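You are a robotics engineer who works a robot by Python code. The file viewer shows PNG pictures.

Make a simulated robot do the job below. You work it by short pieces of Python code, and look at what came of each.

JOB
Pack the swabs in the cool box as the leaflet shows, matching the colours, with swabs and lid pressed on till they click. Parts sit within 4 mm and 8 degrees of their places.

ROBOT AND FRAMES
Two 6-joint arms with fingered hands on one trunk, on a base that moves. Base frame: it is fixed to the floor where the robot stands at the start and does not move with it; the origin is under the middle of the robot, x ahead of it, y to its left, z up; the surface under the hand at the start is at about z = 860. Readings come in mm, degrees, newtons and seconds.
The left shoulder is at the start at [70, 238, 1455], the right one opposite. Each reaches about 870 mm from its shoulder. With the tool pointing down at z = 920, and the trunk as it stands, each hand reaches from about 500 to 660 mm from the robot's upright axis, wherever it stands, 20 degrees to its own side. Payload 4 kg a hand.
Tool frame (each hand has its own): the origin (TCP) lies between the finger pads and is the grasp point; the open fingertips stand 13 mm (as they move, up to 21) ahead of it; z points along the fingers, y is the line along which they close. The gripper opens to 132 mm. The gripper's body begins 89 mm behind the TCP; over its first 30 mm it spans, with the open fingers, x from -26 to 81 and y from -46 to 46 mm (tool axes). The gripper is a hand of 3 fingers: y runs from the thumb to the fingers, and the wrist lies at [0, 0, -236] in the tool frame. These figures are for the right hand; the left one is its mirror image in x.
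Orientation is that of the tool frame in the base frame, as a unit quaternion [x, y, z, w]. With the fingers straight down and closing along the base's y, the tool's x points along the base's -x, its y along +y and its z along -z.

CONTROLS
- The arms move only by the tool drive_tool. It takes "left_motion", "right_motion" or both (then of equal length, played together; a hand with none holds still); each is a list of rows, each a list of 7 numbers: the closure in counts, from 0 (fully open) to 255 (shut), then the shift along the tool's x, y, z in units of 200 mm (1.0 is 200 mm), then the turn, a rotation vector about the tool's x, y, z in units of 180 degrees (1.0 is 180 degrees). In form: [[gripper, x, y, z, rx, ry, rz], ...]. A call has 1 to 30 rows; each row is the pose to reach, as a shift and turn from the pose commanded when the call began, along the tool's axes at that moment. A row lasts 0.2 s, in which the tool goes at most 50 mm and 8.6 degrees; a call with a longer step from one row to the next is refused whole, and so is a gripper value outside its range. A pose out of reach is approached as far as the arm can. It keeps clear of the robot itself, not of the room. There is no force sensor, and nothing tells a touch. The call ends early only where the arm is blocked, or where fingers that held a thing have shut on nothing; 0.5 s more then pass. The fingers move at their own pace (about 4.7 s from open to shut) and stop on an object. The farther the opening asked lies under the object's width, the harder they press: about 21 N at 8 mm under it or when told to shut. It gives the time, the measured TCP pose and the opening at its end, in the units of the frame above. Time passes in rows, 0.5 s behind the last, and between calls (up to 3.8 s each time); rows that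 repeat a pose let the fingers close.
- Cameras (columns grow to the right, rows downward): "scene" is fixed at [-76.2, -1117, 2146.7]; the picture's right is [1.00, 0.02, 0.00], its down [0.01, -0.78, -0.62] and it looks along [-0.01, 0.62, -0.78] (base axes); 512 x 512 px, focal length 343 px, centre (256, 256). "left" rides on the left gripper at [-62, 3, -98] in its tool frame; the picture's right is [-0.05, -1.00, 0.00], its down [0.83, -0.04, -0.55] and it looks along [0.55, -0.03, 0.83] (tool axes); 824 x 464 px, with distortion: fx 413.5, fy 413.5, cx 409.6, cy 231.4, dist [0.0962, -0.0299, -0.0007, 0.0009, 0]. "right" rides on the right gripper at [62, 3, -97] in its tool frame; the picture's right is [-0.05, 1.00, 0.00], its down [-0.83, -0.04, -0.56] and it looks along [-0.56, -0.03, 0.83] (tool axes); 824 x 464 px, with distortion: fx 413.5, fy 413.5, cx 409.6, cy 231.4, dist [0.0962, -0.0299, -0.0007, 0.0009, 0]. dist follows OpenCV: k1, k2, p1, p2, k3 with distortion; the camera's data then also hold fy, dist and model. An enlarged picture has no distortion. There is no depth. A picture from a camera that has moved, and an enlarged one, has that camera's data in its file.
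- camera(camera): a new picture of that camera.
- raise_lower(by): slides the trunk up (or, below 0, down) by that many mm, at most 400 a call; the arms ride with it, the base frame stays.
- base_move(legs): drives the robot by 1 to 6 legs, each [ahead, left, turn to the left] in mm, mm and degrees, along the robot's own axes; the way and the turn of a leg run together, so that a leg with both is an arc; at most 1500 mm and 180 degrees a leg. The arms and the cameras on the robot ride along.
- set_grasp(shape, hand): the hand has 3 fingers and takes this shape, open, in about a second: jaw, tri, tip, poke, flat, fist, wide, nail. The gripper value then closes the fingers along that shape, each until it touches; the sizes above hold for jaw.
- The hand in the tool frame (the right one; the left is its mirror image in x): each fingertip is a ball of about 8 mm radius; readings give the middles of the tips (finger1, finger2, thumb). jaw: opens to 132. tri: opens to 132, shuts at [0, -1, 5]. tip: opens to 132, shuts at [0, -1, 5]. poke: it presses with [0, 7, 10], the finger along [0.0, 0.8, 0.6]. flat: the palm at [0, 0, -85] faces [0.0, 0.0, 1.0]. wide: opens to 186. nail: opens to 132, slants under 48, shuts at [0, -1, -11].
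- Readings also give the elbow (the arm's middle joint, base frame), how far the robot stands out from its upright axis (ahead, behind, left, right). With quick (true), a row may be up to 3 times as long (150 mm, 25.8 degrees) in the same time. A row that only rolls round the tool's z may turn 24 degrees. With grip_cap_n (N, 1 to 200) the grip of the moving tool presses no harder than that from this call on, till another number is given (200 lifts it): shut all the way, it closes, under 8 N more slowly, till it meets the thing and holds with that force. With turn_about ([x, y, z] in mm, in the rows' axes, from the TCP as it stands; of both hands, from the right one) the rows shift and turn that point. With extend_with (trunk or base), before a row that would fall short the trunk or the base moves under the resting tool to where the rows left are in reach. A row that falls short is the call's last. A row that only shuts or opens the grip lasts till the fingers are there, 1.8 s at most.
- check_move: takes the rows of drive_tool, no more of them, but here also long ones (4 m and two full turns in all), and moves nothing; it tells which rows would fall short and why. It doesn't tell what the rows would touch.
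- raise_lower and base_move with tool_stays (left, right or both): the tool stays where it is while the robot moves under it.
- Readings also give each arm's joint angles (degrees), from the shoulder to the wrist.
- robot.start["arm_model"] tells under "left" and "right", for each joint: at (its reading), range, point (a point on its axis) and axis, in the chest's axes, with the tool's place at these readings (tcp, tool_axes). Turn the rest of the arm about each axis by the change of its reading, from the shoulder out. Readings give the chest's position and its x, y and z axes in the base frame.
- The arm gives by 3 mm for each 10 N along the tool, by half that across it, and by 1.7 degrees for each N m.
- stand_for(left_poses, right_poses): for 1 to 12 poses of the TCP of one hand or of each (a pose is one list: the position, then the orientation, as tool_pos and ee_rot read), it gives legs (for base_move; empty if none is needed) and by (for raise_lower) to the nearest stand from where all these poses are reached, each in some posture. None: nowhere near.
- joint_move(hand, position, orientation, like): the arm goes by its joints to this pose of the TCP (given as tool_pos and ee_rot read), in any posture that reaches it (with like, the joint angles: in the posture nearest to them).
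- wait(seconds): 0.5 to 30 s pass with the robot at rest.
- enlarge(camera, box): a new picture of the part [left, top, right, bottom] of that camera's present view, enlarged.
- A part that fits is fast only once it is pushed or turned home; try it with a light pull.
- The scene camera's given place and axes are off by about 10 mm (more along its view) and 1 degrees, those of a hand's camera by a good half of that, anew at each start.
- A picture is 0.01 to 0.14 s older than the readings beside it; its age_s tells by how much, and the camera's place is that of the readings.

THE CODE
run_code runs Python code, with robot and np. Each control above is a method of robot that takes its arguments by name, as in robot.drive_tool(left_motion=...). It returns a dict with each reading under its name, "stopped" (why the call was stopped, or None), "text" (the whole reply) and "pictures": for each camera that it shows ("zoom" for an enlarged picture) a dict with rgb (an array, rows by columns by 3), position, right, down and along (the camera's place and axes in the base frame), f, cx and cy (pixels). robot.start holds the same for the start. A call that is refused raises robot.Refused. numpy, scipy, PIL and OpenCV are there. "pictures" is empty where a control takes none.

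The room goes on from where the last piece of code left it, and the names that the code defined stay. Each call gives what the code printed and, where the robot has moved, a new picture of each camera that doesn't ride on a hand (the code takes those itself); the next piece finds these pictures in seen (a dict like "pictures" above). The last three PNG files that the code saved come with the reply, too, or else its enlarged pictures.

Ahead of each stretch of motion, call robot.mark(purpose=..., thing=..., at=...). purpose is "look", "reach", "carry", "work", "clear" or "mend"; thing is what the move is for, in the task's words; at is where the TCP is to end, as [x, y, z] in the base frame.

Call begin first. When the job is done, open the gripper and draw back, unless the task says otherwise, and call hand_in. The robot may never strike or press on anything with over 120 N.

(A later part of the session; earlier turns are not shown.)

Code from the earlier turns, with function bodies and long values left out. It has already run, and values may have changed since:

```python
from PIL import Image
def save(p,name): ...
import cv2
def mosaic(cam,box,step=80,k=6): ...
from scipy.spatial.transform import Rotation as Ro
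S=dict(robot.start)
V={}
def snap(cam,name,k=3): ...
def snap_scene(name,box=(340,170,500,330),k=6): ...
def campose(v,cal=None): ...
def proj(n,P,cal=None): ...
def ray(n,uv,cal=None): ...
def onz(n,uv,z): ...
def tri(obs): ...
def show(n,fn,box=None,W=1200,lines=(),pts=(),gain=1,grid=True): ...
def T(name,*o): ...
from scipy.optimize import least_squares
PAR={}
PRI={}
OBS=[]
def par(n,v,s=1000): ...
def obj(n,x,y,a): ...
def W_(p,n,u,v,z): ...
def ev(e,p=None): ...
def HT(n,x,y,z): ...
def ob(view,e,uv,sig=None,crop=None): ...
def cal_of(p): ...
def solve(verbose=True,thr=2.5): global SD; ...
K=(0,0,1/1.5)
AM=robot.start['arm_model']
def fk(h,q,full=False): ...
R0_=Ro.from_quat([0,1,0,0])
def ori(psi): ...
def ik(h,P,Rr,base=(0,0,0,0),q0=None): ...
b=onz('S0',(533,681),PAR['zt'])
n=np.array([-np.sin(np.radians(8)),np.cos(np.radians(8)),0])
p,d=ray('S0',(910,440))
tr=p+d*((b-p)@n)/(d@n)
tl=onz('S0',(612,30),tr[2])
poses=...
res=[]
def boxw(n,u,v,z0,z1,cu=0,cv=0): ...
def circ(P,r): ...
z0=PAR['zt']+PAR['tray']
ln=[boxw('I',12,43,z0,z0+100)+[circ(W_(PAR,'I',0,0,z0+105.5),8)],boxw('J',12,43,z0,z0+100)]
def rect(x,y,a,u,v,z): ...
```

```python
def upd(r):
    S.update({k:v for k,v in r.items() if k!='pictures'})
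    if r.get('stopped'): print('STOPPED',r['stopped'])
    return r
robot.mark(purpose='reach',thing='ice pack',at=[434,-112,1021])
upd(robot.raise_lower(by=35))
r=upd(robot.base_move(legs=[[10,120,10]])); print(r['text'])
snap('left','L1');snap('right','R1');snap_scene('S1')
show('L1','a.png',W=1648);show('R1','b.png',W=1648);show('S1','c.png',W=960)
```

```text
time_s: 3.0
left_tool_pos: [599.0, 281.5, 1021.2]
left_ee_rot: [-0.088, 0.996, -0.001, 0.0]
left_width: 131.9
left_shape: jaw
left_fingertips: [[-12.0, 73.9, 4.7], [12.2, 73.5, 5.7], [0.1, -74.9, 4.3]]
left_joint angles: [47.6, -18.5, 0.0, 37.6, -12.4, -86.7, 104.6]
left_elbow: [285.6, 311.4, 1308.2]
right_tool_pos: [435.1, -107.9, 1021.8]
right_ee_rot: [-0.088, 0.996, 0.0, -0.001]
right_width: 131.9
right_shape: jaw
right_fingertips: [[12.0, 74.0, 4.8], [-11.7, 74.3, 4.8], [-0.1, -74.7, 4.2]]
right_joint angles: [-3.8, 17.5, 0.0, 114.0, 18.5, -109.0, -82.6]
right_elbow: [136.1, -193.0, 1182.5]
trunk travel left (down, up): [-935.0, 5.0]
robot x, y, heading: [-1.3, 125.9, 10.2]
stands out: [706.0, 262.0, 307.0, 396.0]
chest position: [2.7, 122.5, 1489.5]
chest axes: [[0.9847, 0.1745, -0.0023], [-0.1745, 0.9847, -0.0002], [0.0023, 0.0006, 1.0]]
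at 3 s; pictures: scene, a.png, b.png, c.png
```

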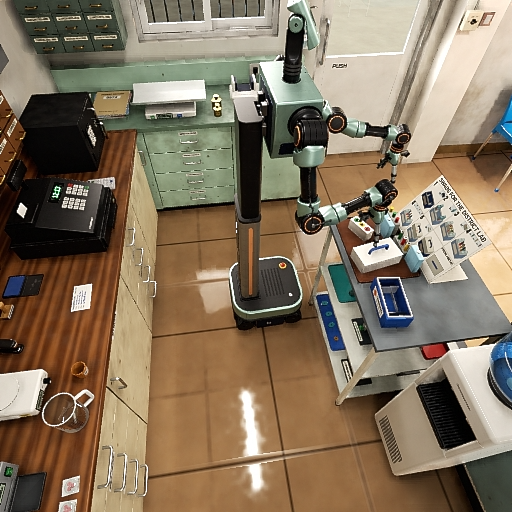

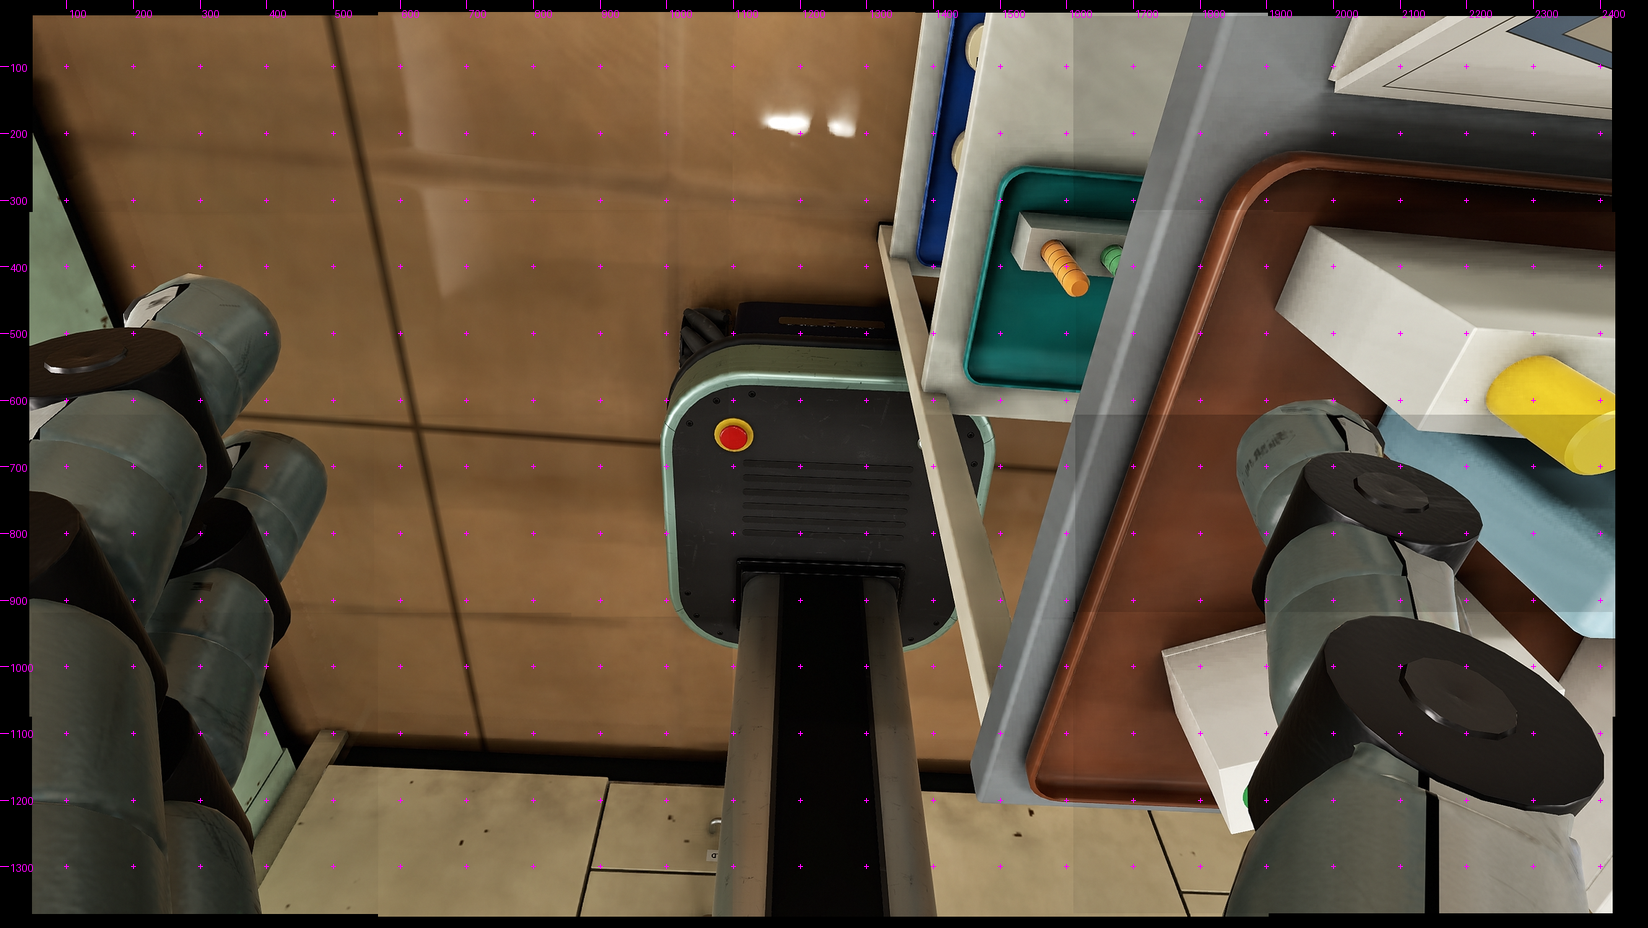

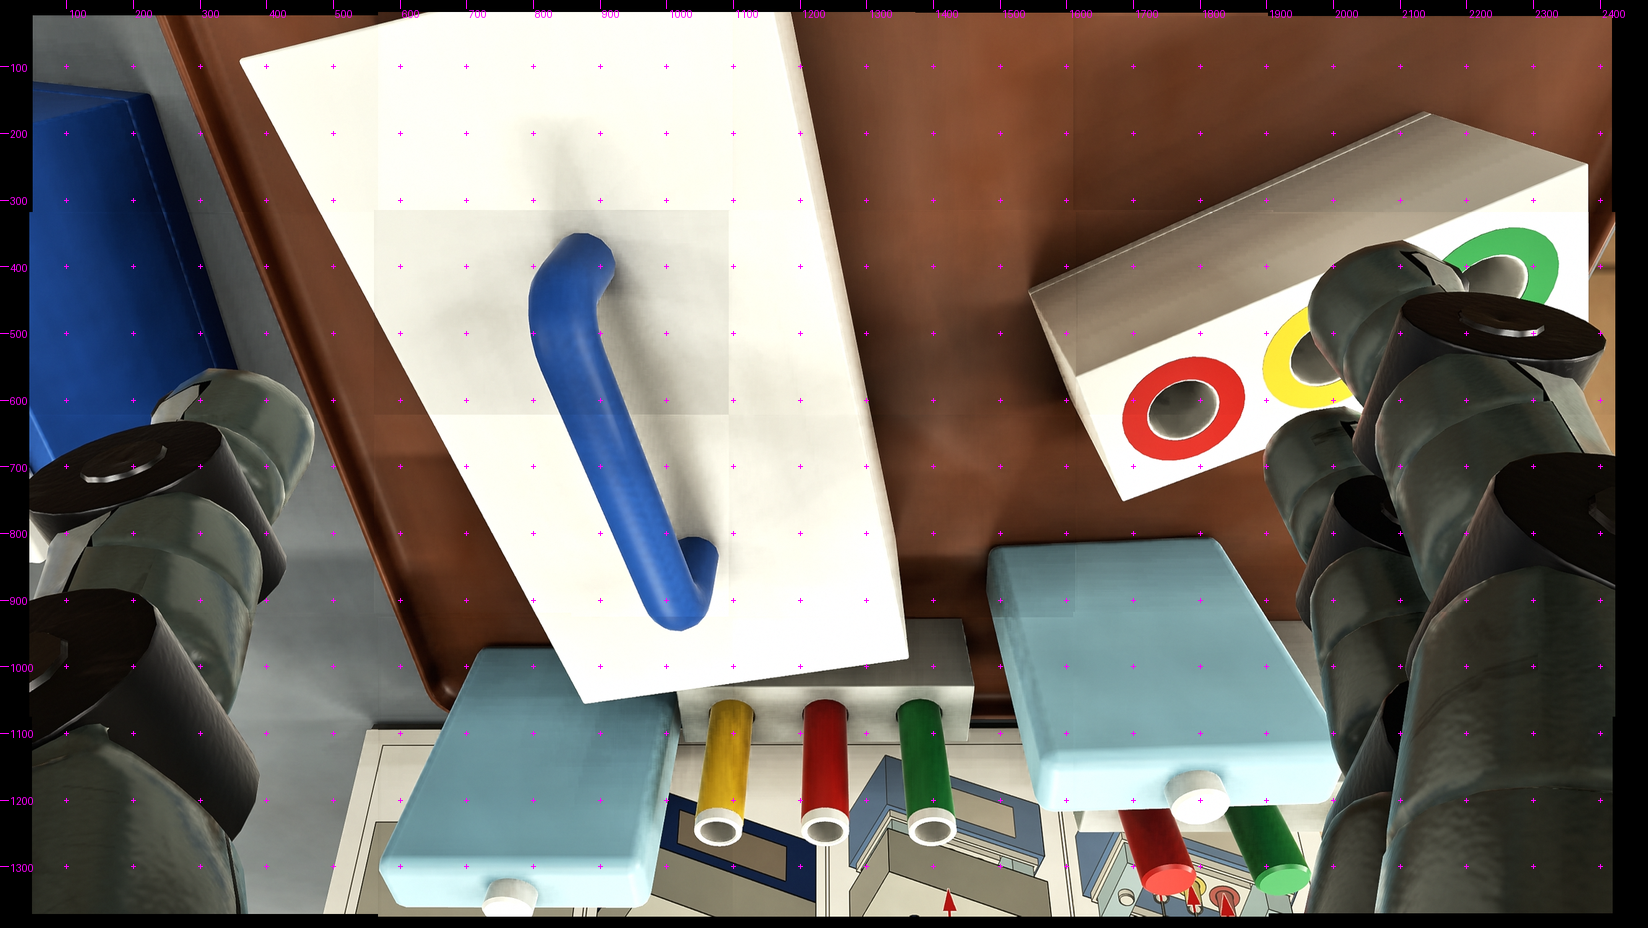

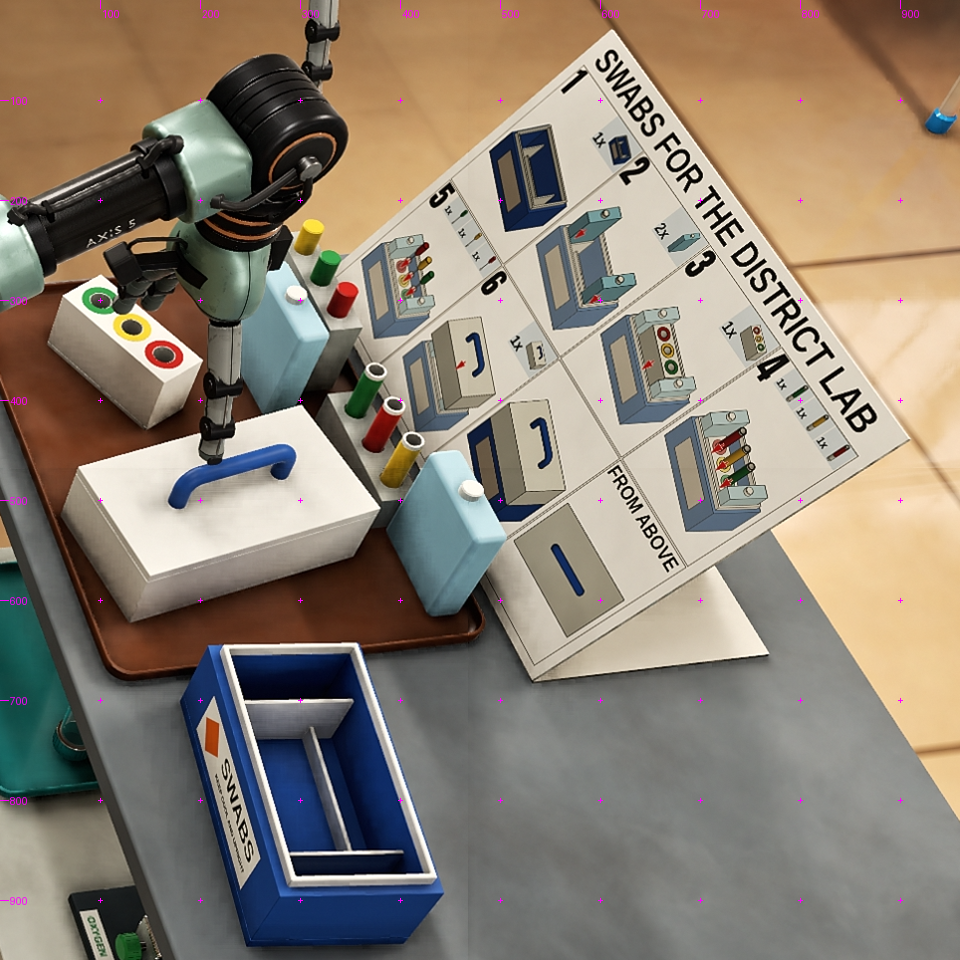

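```python
def vnoise(n,st=0.4,sr=0.1):
    for i in range(6): par(f'{n}_{i}',0,st if i<3 else sr)
for n in ('L0','R0','L1','R1'): vnoise(n)
for e,uv in [("W('D',-Du,-Dv,zt+tray+Dh)",(239,63)),("W('D',Du,-Dv,zt+tray+Dh)",(584,703)),("W('D',Du,Dv,zt+tray+Dh)",(909,658)),
 ("W('K',-Ku,-Kv,zt+tray+Kh)",(1076,377)),("W('K',Ku,-Kv,zt+tray+Kh)",(1123,501)),("W('K',-Ku,Kv,zt+tray+Kh)",(1588,164)),("W('K',-Ku,Kv,zt+tray)",(1424,111)),("W('K',-Ku,-Kv,zt+tray)",(1028,290)),("W('K',0,-Kp,zt+tray+Kh)",(1183.5,410)),
 ("W('T',0,Tp,zt+tray+Tt)",(932.5,831)),("W('T',0,0,zt+tray+Tt)",(825,831.5)),("W('T',0,-Tp,zt+tray+Tt)",(718,831.5)),("W('T',-Tu,Tv,zt+tray+Th)",(974,686)),("W('T',-Tu,Tv,zt+tray)",(963,619)),
 ("W('S',0,-Sp,zt+tray+St)",(1169,881)),("W('S',0,0,zt+tray+St)",(1283,881)),("W('I',0,0,zt+tray+Ic)",(1200,805)),("W('B',-Bu,Bv,zt)",(150,94))]: ob('R1',e,uv,crop=K)
for e,uv in [("W('S',Su,Sv,zt+tray+Sh)",(1475,328)),("W('S',-Su,Sv,zt+tray+Sh)",(1420,430)),("W('S',Su,Sv,zt+tray)",(1311,226)),("W('S',-Su,Sv,zt+tray)",(1275,310)),("W('K',Ku,Kv,zt+tray)",(1161,651)),("W('K',-Ku,Kv,zt+tray+Kh)",(1231,833)),("W('K',Ku,Kv,zt+tray+Kh)",(1215,768))]: ob('L1',e,uv,crop=K)
solve()
src=(np.array([[612,30],[910,440],[533,681]],float)); bl=proj('S1',[714.2-58.4,-275+420.3,863]); src=np.vstack([src,bl])
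H=cv2.getPerspectiveTransform(src.astype(np.float32),np.float32([[0,0],[1600,0],[1600,1130],[0,1130]]))
Image.fromarray(cv2.warpPerspective(V['S1']['rgb'],H,(1600,1130),flags=cv2.INTER_CUBIC)).save('leaf.png')
show('S1','b.png',box=(30,260,420,640))
show('S1','c.png',box=(340,170,520,350))
```

```text
rms 0.5201543041293649
  big S0 W('S',-Su,-Sv,zt+tray+Sh) [-2.5  0.2]
scene0=0.7±4.4, scene1=-0.2±3.5, scene2=-3.2±5.6, scene3=-0.9±0.1, scene4=1.0±0.1, scene5=0.4±0.1, left0=8.7±2.7, left1=2.2±2.5, left2=4.4±1.8, left3=0.3±0.1, left4=0.5±0.2, left5=0.3±0.2, right0=3.6±2.1, right1=2.5±1.4, right2=6.5±2.6, right3=0.2±0.1, right4=-0.2±0.1, right5=-0.3±0.2, zt=865.3±2.6, tray=4.9±0.7, Bx=500.3±2.1, By=-391.5±2.3, Ba=1.5±0.2, Bu=54.5±0.3, Bv=99.1±0.4, Bh=73.7±0.7, Ru=47.9±0.3, Rv=92.9±0.4, Rh=83.4±0.6, Rt=3.1±0.2, Pv=60.4±0.3, Ph=58.2±0.7, Lu=25.2±0.6, Lh=25.7±0.9, Dx=493.2±1.7, Dy=-143.1±2.2, Da=19.1±0.2, Du=98.7±0.4, Dv=54.3±0.2, Dh=60.0±0.4, Kx=451.2±1.6, Ky=23.5±2.3, Ka=34.4±0.2, Ku=21.6±0.2, Kv=57.3±0.2, Kh=58.8±0.3, Kp=35.6±0.3, Sx=609.1±1.8, Sy=64.0±2.6, Sa=8.2±0.2, Su=13.5±0.1, Sv=55.1±0.2, Sh=74.7±0.5, Sp=35.6±0.2, St=100.3±0.5, Tx=629.5±1.9, Ty=-78.1±2.5, Ta=8.1±0.2, Tu=15.5±0.2, Tv=55.3±0.3, Th=35.0±0.5, Tp=35.7±0.3, Tt=82.8±0.4, Ix=569.9±1.7, Iy=19.9±2.5, Ia=10.0±1000.0, Jx=652.0±2.1, Jy=-177.6±2.6, Ja=10.0±1000.0, Ic=104.2±0.5
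at 3 s; pictures: leaf.png, b.png, c.png
```

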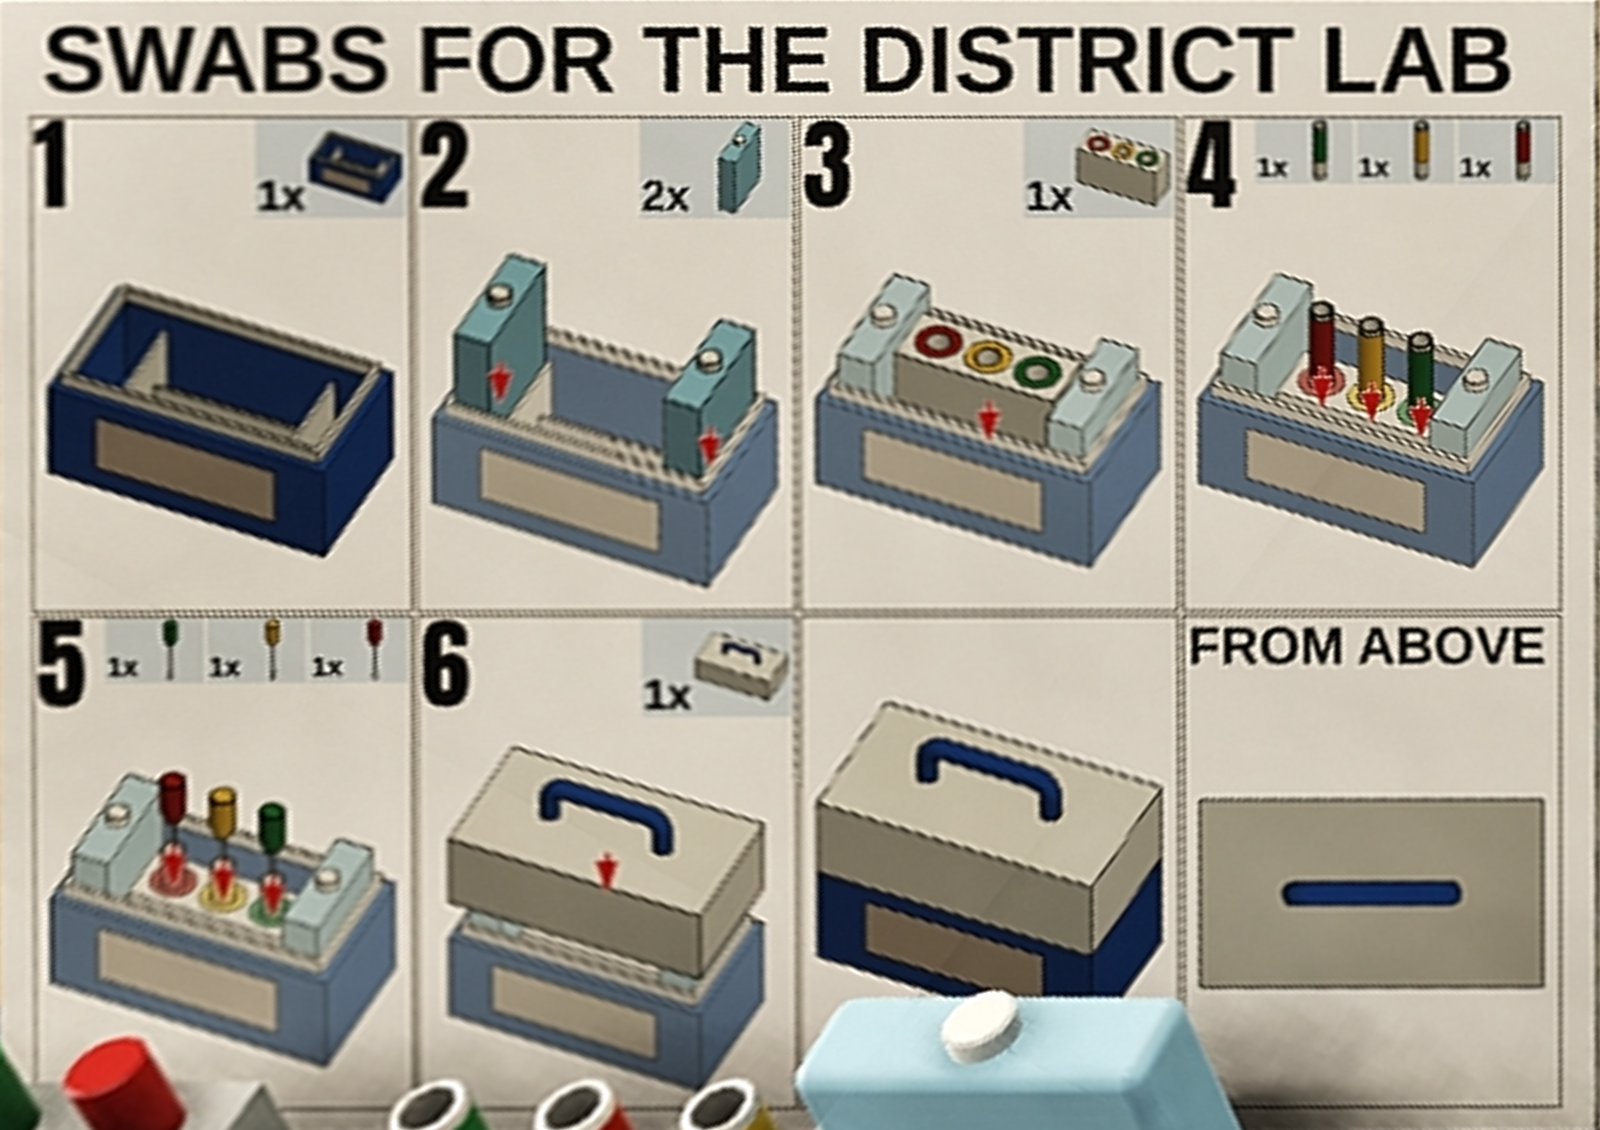

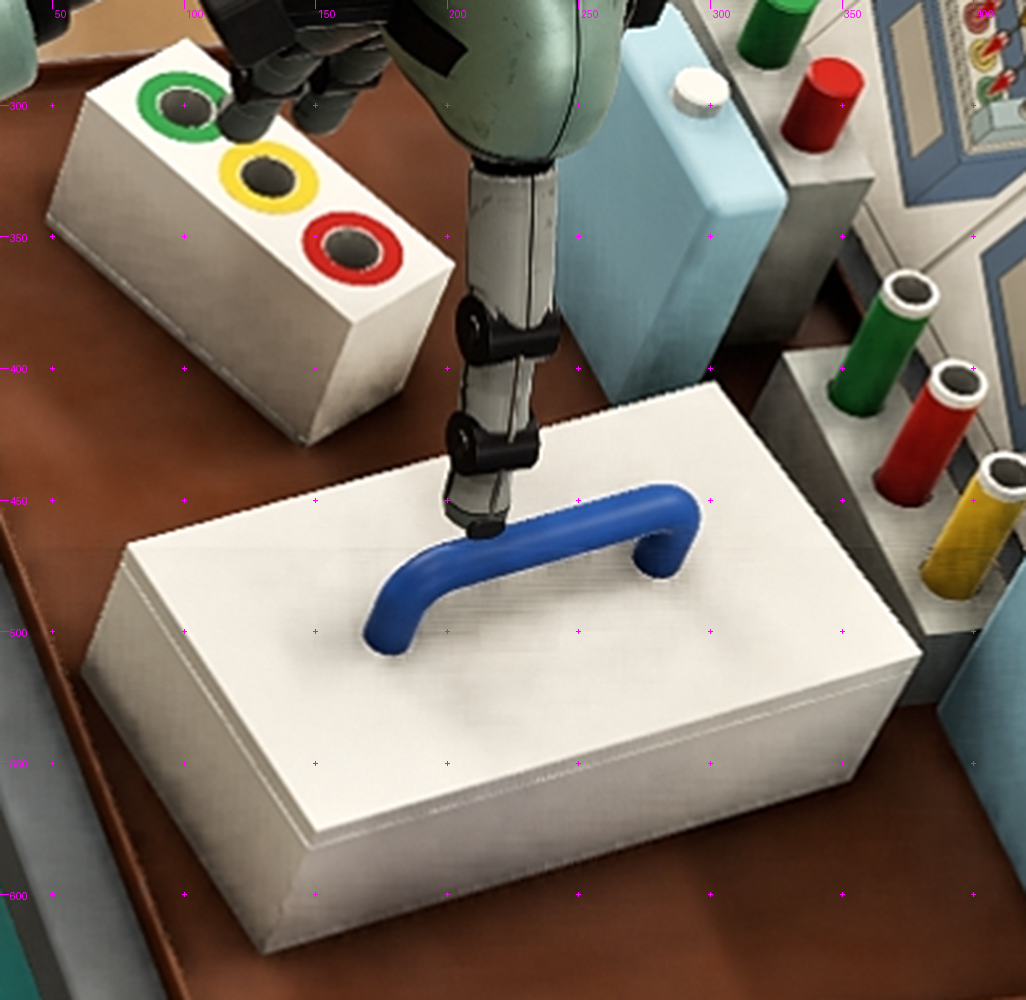

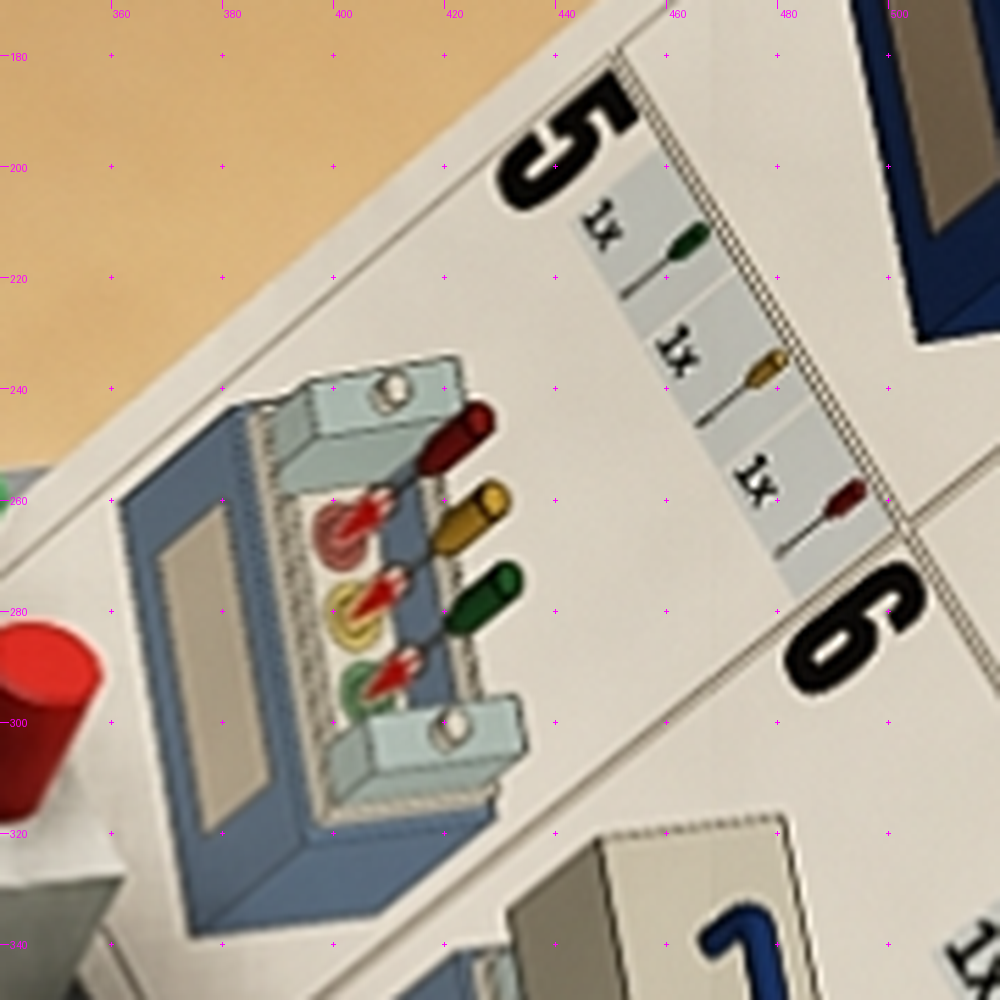

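```python
from scipy.spatial.transform import Slerp
C2=(30,260,1000/380)
for e,uv in [("W('K',-Ku,-Kv,zt+tray+Kh)",(352,323)),("W('K',Ku,-Kv,zt+tray+Kh)",(455,264)),("W('K',-Ku,-Kv,zt+tray)",(306,447)),("W('K',0,-Kp,zt+tray+Kh)",(352,248)),("W('D',-Du,Dv,zt+tray+Dh)",(127,543)),("W('D',Du,Dv,zt+tray+Dh)",(715,380))]: ob('S1',e,uv,crop=C2)
def cnt(w): return float(np.clip(255*(1-w/132.),0,255))
GR={'left':0.,'right':0.}
def pose(h='right'): return np.array(S[h+'_tool_pos'],float),Ro.from_quat(S[h+'_ee_rot'])
CMD={h:pose(h) for h in ('left','right')}
def yaw(Rr):
    return (Rr*R0_.inv()).as_euler('ZYX',degrees=True)
def state(h='right'):
    p,Rr=pose(h); print(h,'t',S['time_s'],'pos',p,'ypr',np.round(yaw(Rr),2).tolist(),'w',S[h+'_width'],'| cmd',CMD[h][0],np.round(yaw(CMD[h][1]),2).tolist(),'meas-cmd',p-CMD[h][0],'tips',S[h+'_fingertips'],'q',S[h+'_joint angles'],'chest',S['chest position'])
def plan(h,pts,Rend=None,rot=(0,1),rad=30,v=42,acc=14,dpsi=None,N=None):
    p0,Rc=CMD[h]; P=[p0]+[np.array(p,float) for p in pts]; D=[P[0]]
    for i in range(1,len(P)):
        if i<len(P)-1:
            a,b=P[i-1]-P[i],P[i+1]-P[i]; ra=rad[i-1] if hasattr(rad,'__len__') else rad
            ra=ra if hasattr(ra,'__len__') else (ra,ra)
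            r1=min(ra[0],np.linalg.norm(a)*(1 if i==1 else .5)); r2=min(ra[1],np.linalg.norm(b)*(1 if i==len(P)-2 else .5))
            A_=P[i]+a/np.linalg.norm(a)*r1;B_=P[i]+b/np.linalg.norm(b)*r2
            D+=list(np.linspace(D[-1],A_,120)[1:]); D+=[(1-t)**2*A_+2*t*(1-t)*P[i]+t*t*B_ for t in np.linspace(0,1,60)[1:]]
        else: D+=list(np.linspace(D[-1],P[i],120)[1:])
    D=np.array(D); s=np.r_[0,np.cumsum(np.linalg.norm(np.diff(D,axis=0),axis=1)+1e-9)]
    u=np.linspace(0,1,600); D=np.stack([np.interp(u*s[-1],s,D[:,k]) for k in range(3)],1); Lg=s[-1]
    Rend=Rend if Rend is not None else Rc
    if dpsi is None: dpsi=(yaw(Rend)[0]-yaw(Rc)[0]+180)%360-180
    Rz=lambda a:Ro.from_euler('z',a,degrees=True)
    rest=((Rz(dpsi)*Rc).inv()*Rend).as_rotvec()
    f=np.clip((u-rot[0])/(rot[1]-rot[0]),0,1); f=0.6*f+0.4*(3*f*f-2*f**3)
    ang=np.hypot(abs(dpsi)+abs(np.degrees(rest[2])),np.degrees(np.linalg.norm(rest[:2])))
    c=np.r_[0,np.cumsum(((np.diff(u)*Lg/v)**4+(np.diff(f)*ang/8.3)**4)**.25)]  # in rows at full speed
    Tt=c[-1]; ta=max(v/acc,1e-3)
    if Tt>=ta: tot=Tt+ta
    else: ta=np.sqrt(Tt*ta); tot=2*ta
    n=N or max(1,int(np.ceil(tot))); t=np.arange(1,n+1)/n*tot; vm=Tt/(tot-ta)
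    cc=np.where(t<ta,.5*vm*t*t/ta,np.where(t>tot-ta,Tt-.5*vm*(tot-t)**2/ta,vm*(t-ta/2)))
    uu=np.interp(cc,c,u)
    return [(np.array([np.interp(x,u,D[:,k]) for k in range(3)]),Rz(dpsi*np.interp(x,u,f))*Rc*Ro.from_rotvec(rest*np.interp(x,u,f))) for x in uu]
def rows(h,path,g=None):
    p0,Rc=CMD[h]; g=GR[h] if g is None else g
    g=list(g) if hasattr(g,'__len__') else [g]*len(path)
    return [[float(gg)]+[float(x) for x in Rc.inv().apply(p-p0)/200]+[float(x) for x in (Rc.inv()*Rr).as_rotvec()/np.pi] for gg,(p,Rr) in zip(g,path)]
def check(path,h='right'):
    r=robot.check_move(**{h+'_motion':rows(h,path)}); print(len(path),'rows:',r['text'][:600]); return r
def run(path,g=None,left=None,**kw):
    a={'right_motion':rows('right',path,g)}
    if left: a['left_motion']=rows('left',left)
    r=upd(robot.drive_tool(**a,**kw)); GR['right']=a['right_motion'][-1][0]
    CMD['right']=path[-1]
    if left: CMD['left']=left[-1]
    if r.get('stopped'): print(r['text']); CMD['right']=pose()
    state(); return r
pth=plan('right',[[652,-177.6,1008]],ori(-82.5))
lp=plan('left',[[530,385,1021]],N=len(pth))
check(pth);check(lp,'left')
robot.mark(purpose='reach',thing='ice pack',at=[652,-178,961])
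r=run(pth,cnt(50),left=lp); print(r['text'])
snap('right','R2');snap_scene('S2')
show('R2','b.png',W=1648);show('S2','c.png',W=960)
```

```text
15 rows: every row is in reach
right fingertips at the last pose, as now bent (base frame): [[722.0, -158.0, 1004.0], [725.0, -181.0, 1003.0], [576.0, -189.0, 1004.0]]
15 rows: every row is in reach
left fingertips at the last pose, as now bent (base frame): [[528.0, 459.0, 1018.0], [504.0, 455.0, 1018.0], [542.0, 310.0, 1019.0]]
right t 7.1 pos [ 649.3 -180.  1007.4] ypr [-82.3, 0.24, 0.1] w 50.5 | cmd [ 652.  -177.6 1008. ] [-82.5, 0.0, 0.0] meas-cmd [-2.7 -2.4 -0.6] tips [[12.2, 33.4, 5.1], [-11.5, 33.3, 4.6], [0.2, -34.0, 3.8]] q [37.0, 18.8, 0.0, 53.5, 15.2, -91.6, -8.6] chest [3.3, 121.3, 1488.6]
time_s: 7.1
left_tool_pos: [528.9, 383.6, 1023.5]
left_ee_rot: [-0.088, 0.996, 0.0, 0.0]
left_width: 131.9
left_shape: jaw
left_fingertips: [[-12.0, 73.9, 4.7], [12.2, 73.5, 5.7], [0.1, -74.9, 4.3]]
left_joint angles: [29.0, -9.2, 0.0, 72.2, -8.2, -101.3, 92.9]
left_elbow: [212.2, 347.1, 1225.6]
right_tool_pos: [649.3, -180.0, 1007.4]
right_ee_rot: [0.658, 0.753, 0.002, -0.001]
right_width: 50.5
right_shape: jaw
right_fingertips: [[12.2, 33.4, 5.1], [-11.5, 33.3, 4.6], [0.2, -34.0, 3.8]]
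right_joint angles: [37.0, 18.8, 0.0, 53.5, 15.2, -91.6, -8.6]
right_elbow: [332.8, -166.9, 1263.9]
left joints allow a turn about the tool's z of: [260.0, -80.0]
right joints allow a turn about the tool's z of: [180.0, -160.0]
trunk travel left (down, up): [-935.0, 5.0]
robot x, y, heading: [-1.2, 125.5, 10.1]
stands out: [657.0, 262.0, 300.0, 454.0]
chest position: [3.3, 121.3, 1488.6]
chest axes: [[0.9847, 0.1743, -0.003], [-0.1743, 0.9847, 0.0007], [0.003, -0.0002, 1.0]]
at 7 s; pictures: scene, b.png, c.png
```

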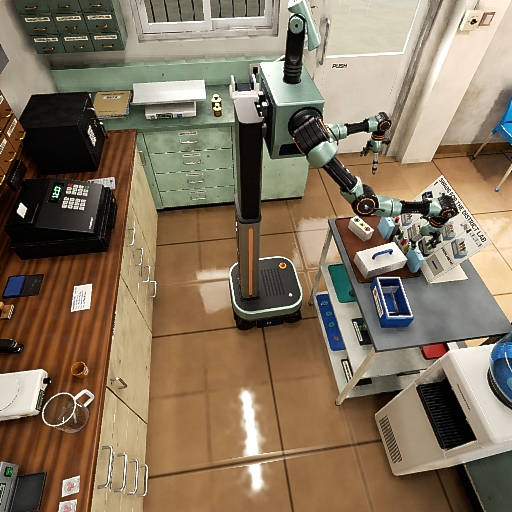

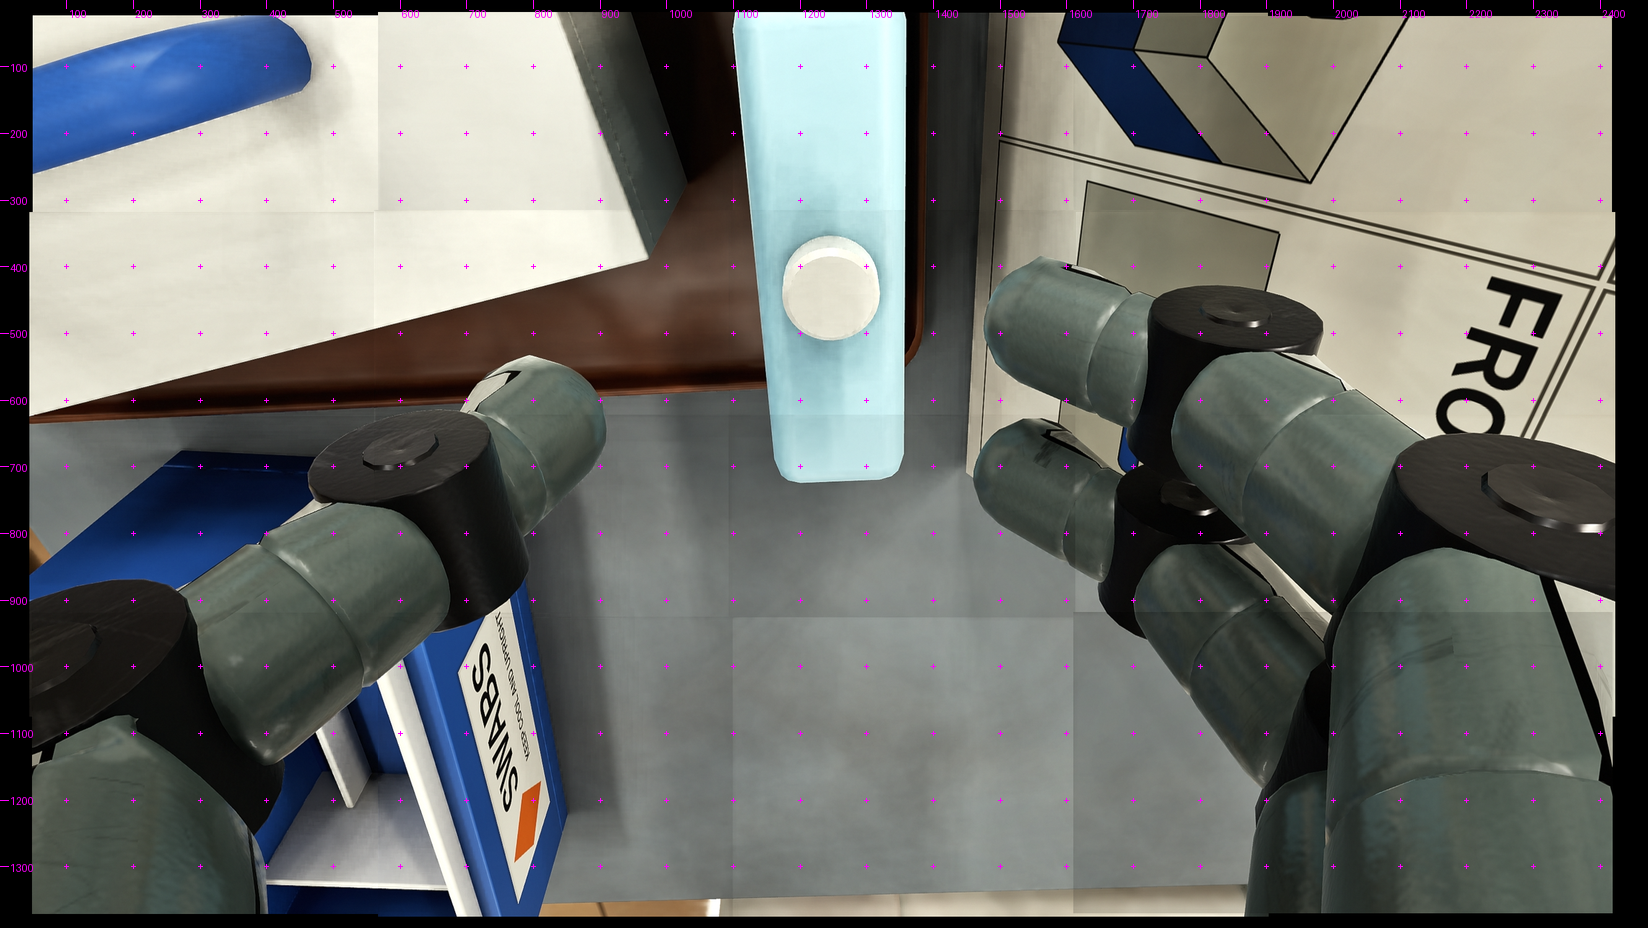

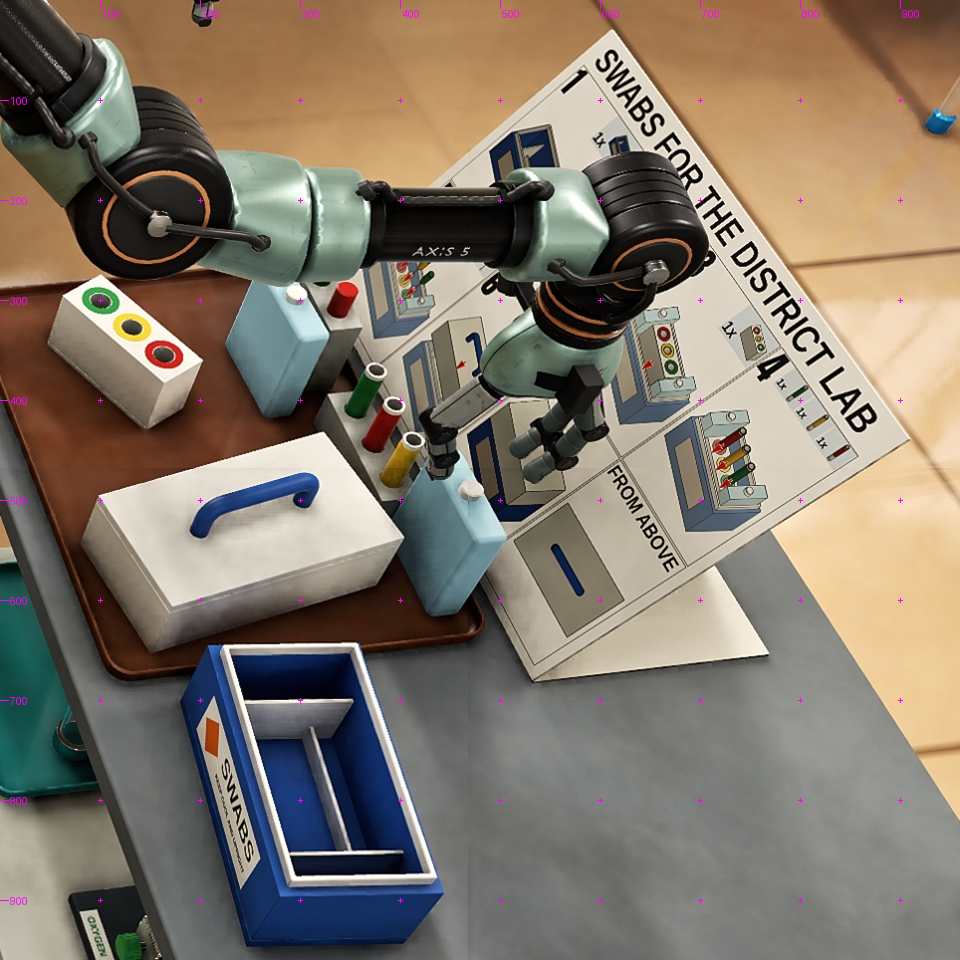

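```python
obj('E',500,-178,19)
par('Hu',45);par('Hh',22)
dif=np.abs(V['S2']['rgb'].astype(int)-V['S1']['rgb']).max(2); Image.fromarray(np.clip(dif*3,0,255).astype(np.uint8)).save('a.png')
for e,uv in [("W('E',-Du,-Dv,zt+tray+Dh)",(172,607)),("W('E',Du,-Dv,zt+tray+Dh)",(404,537)),("W('E',Du,Dv,zt+tray+Dh)",(323,432)),("W('E',-Du,Dv,zt+tray+Dh)",(98,495)),("W('E',-Du,-Dv,zt+tray)",(151,653))]: ob('S2',e,uv,sig=1.2)
for e,uv in [("W('E',Du,-Dv,zt+tray+Dh)",(648,259)),("W('E',Du,-Dv,zt+tray)",(689,184)),("W('B',Bu,Bv,zt)",(499,468)),("W('B',-Bu,Bv,zt)",(181,451)),("W('B',Bu,-Bv,zt)",(567,813)),("W('J',0,0,zt+tray+Ic)",(831,296))]:
    if uv!=(499,468): ob('R2',e,uv,crop=K)
# leaflet points
def pt(n,P): [par(f'{n}_{c}',x) for c,x in zip('xyz',P)]; return f'[{n}_x,{n}_y,{n}_z]'
e=pt('lf1',[714,-275,866]); ob('R2',e,(967,472),crop=K,sig=4);ob('R1',e,(367,729),crop=K,sig=4);ob('R0',e,(907,891),crop=K,sig=4)
e=pt('lf2',[740,-180,900]); ob('R2',e,(1087,181),crop=K)
OBS.pop(); [ (PAR.pop(f'lf2_{c}'),PRI.pop(f'lf2_{c}')) for c in 'xyz']
vnoise('R2'); solve()
print('handle top',tri([('S1',(30+560*.38,260+510*.38)),('R1',(615*1.5,480*1.5))]))
z0=PAR['zt']+PAR['tray']; PAR['Ia']=11; PAR['Ja']=7.5
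def tipw(n):
    v=V[n]; out=[]
    for t in v['tips']:
        c=HT(n,*t); p,_=campose(v); d=(c-p)/np.linalg.norm(c-p); a=np.cross(d,[0,0,1.]);a/=np.linalg.norm(a);b=np.cross(d,a)
        out.append([c+8*(np.cos(x)*a+np.sin(x)*b) for x in np.linspace(0,2*np.pi,33)])
    return out
def boxlines():
    p=PAR;zt=p['zt']
    return boxw('B',p['Bu'],p['Bv'],zt,zt+p['Bh'])+boxw('B',p['Ru'],p['Rv'],zt+p['Bh'],zt+p['Rh'])[1:2]+boxw('B',p['Ru']-p['Rt'],p['Rv']-p['Rt'],zt+p['Bh'],zt+p['Rh'])[1:2]+[[W_(p,'B',s*(p['Ru']-p['Rt']),t*p['Pv'],zt+p['Ph']) for s in (-1,1)] for t in (-1,1)]+[[W_(p,'B',t*p['Lu'],s*(p['Pv']-1.5),zt+p['Lh']) for s in (-1,1)] for t in (-1,1)]
ln=[boxw('J',12,42.5,z0,z0+99)+[circ(W_(PAR,'J',0,0,z0+PAR['Ic']),8)],boxlines(),tipw('R2')]
show('R2','b.png',W=1648,lines=ln);show('S2','c.png',box=(380,330,640,630))
```

```text
rms 0.5322653287313986
  big S0 W('S',-Su,-Sv,zt+tray+Sh) [-2.5  0.2]
scene0=3.5±3.7, scene1=-0.1±3.3, scene2=-3.5±4.4, scene3=-0.9±0.1, scene4=1.0±0.1, scene5=0.3±0.1, left0=6.7±1.3, left1=-0.5±1.5, left2=4.3±1.6, left3=0.3±0.1, left4=0.5±0.2, left5=0.2±0.1, right0=4.4±0.7, right1=3.8±1.2, right2=8.7±1.6, right3=0.2±0.1, right4=-0.1±0.1, right5=-0.4±0.1, zt=864.0±2.0, tray=4.4±0.6, Bx=503.0±0.7, By=-390.5±0.6, Ba=1.6±0.1, Bu=54.5±0.2, Bv=99.2±0.3, Bh=73.7±0.6, Ru=48.0±0.2, Rv=93.0±0.3, Rh=83.4±0.6, Rt=3.1±0.2, Pv=60.4±0.3, Ph=58.2±0.6, Lu=25.3±0.6, Lh=25.6±0.9, Dx=495.5±0.7, Dy=-141.6±0.7, Da=19.2±0.1, Du=99.0±0.3, Dv=54.5±0.2, Dh=60.3±0.4, Kx=453.1±0.9, Ky=25.1±1.0, Ka=34.6±0.2, Ku=21.7±0.2, Kv=57.4±0.2, Kh=58.8±0.3, Kp=35.6±0.3, Sx=611.2±1.0, Sy=66.0±1.1, Sa=8.3±0.2, Su=13.5±0.1, Sv=55.2±0.2, Sh=74.7±0.4, Sp=35.7±0.2, St=100.4±0.5, Tx=631.9±0.8, Ty=-76.2±0.9, Ta=8.2±0.2, Tu=15.5±0.2, Tv=55.4±0.2, Th=35.0±0.5, Tp=35.8±0.2, Tt=82.9±0.4, Ix=572.0±0.9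, Iy=21.7±1.1, Ia=10.0±1000.0, Jx=655.0±0.7, Jy=-175.3±0.7, Ja=10.0±1000.0, Ic=104.2±0.5, Ex=506.0±0.6, Ey=-169.2±0.7, Ea=19.3±0.2, Hu=45.0±1000.0, Hh=22.0±1000.0
handle top (array([ 491.4, -142. ,  966.6]), array([3.7, 3.7]))
at 7 s; pictures: a.png, b.png, c.png
```

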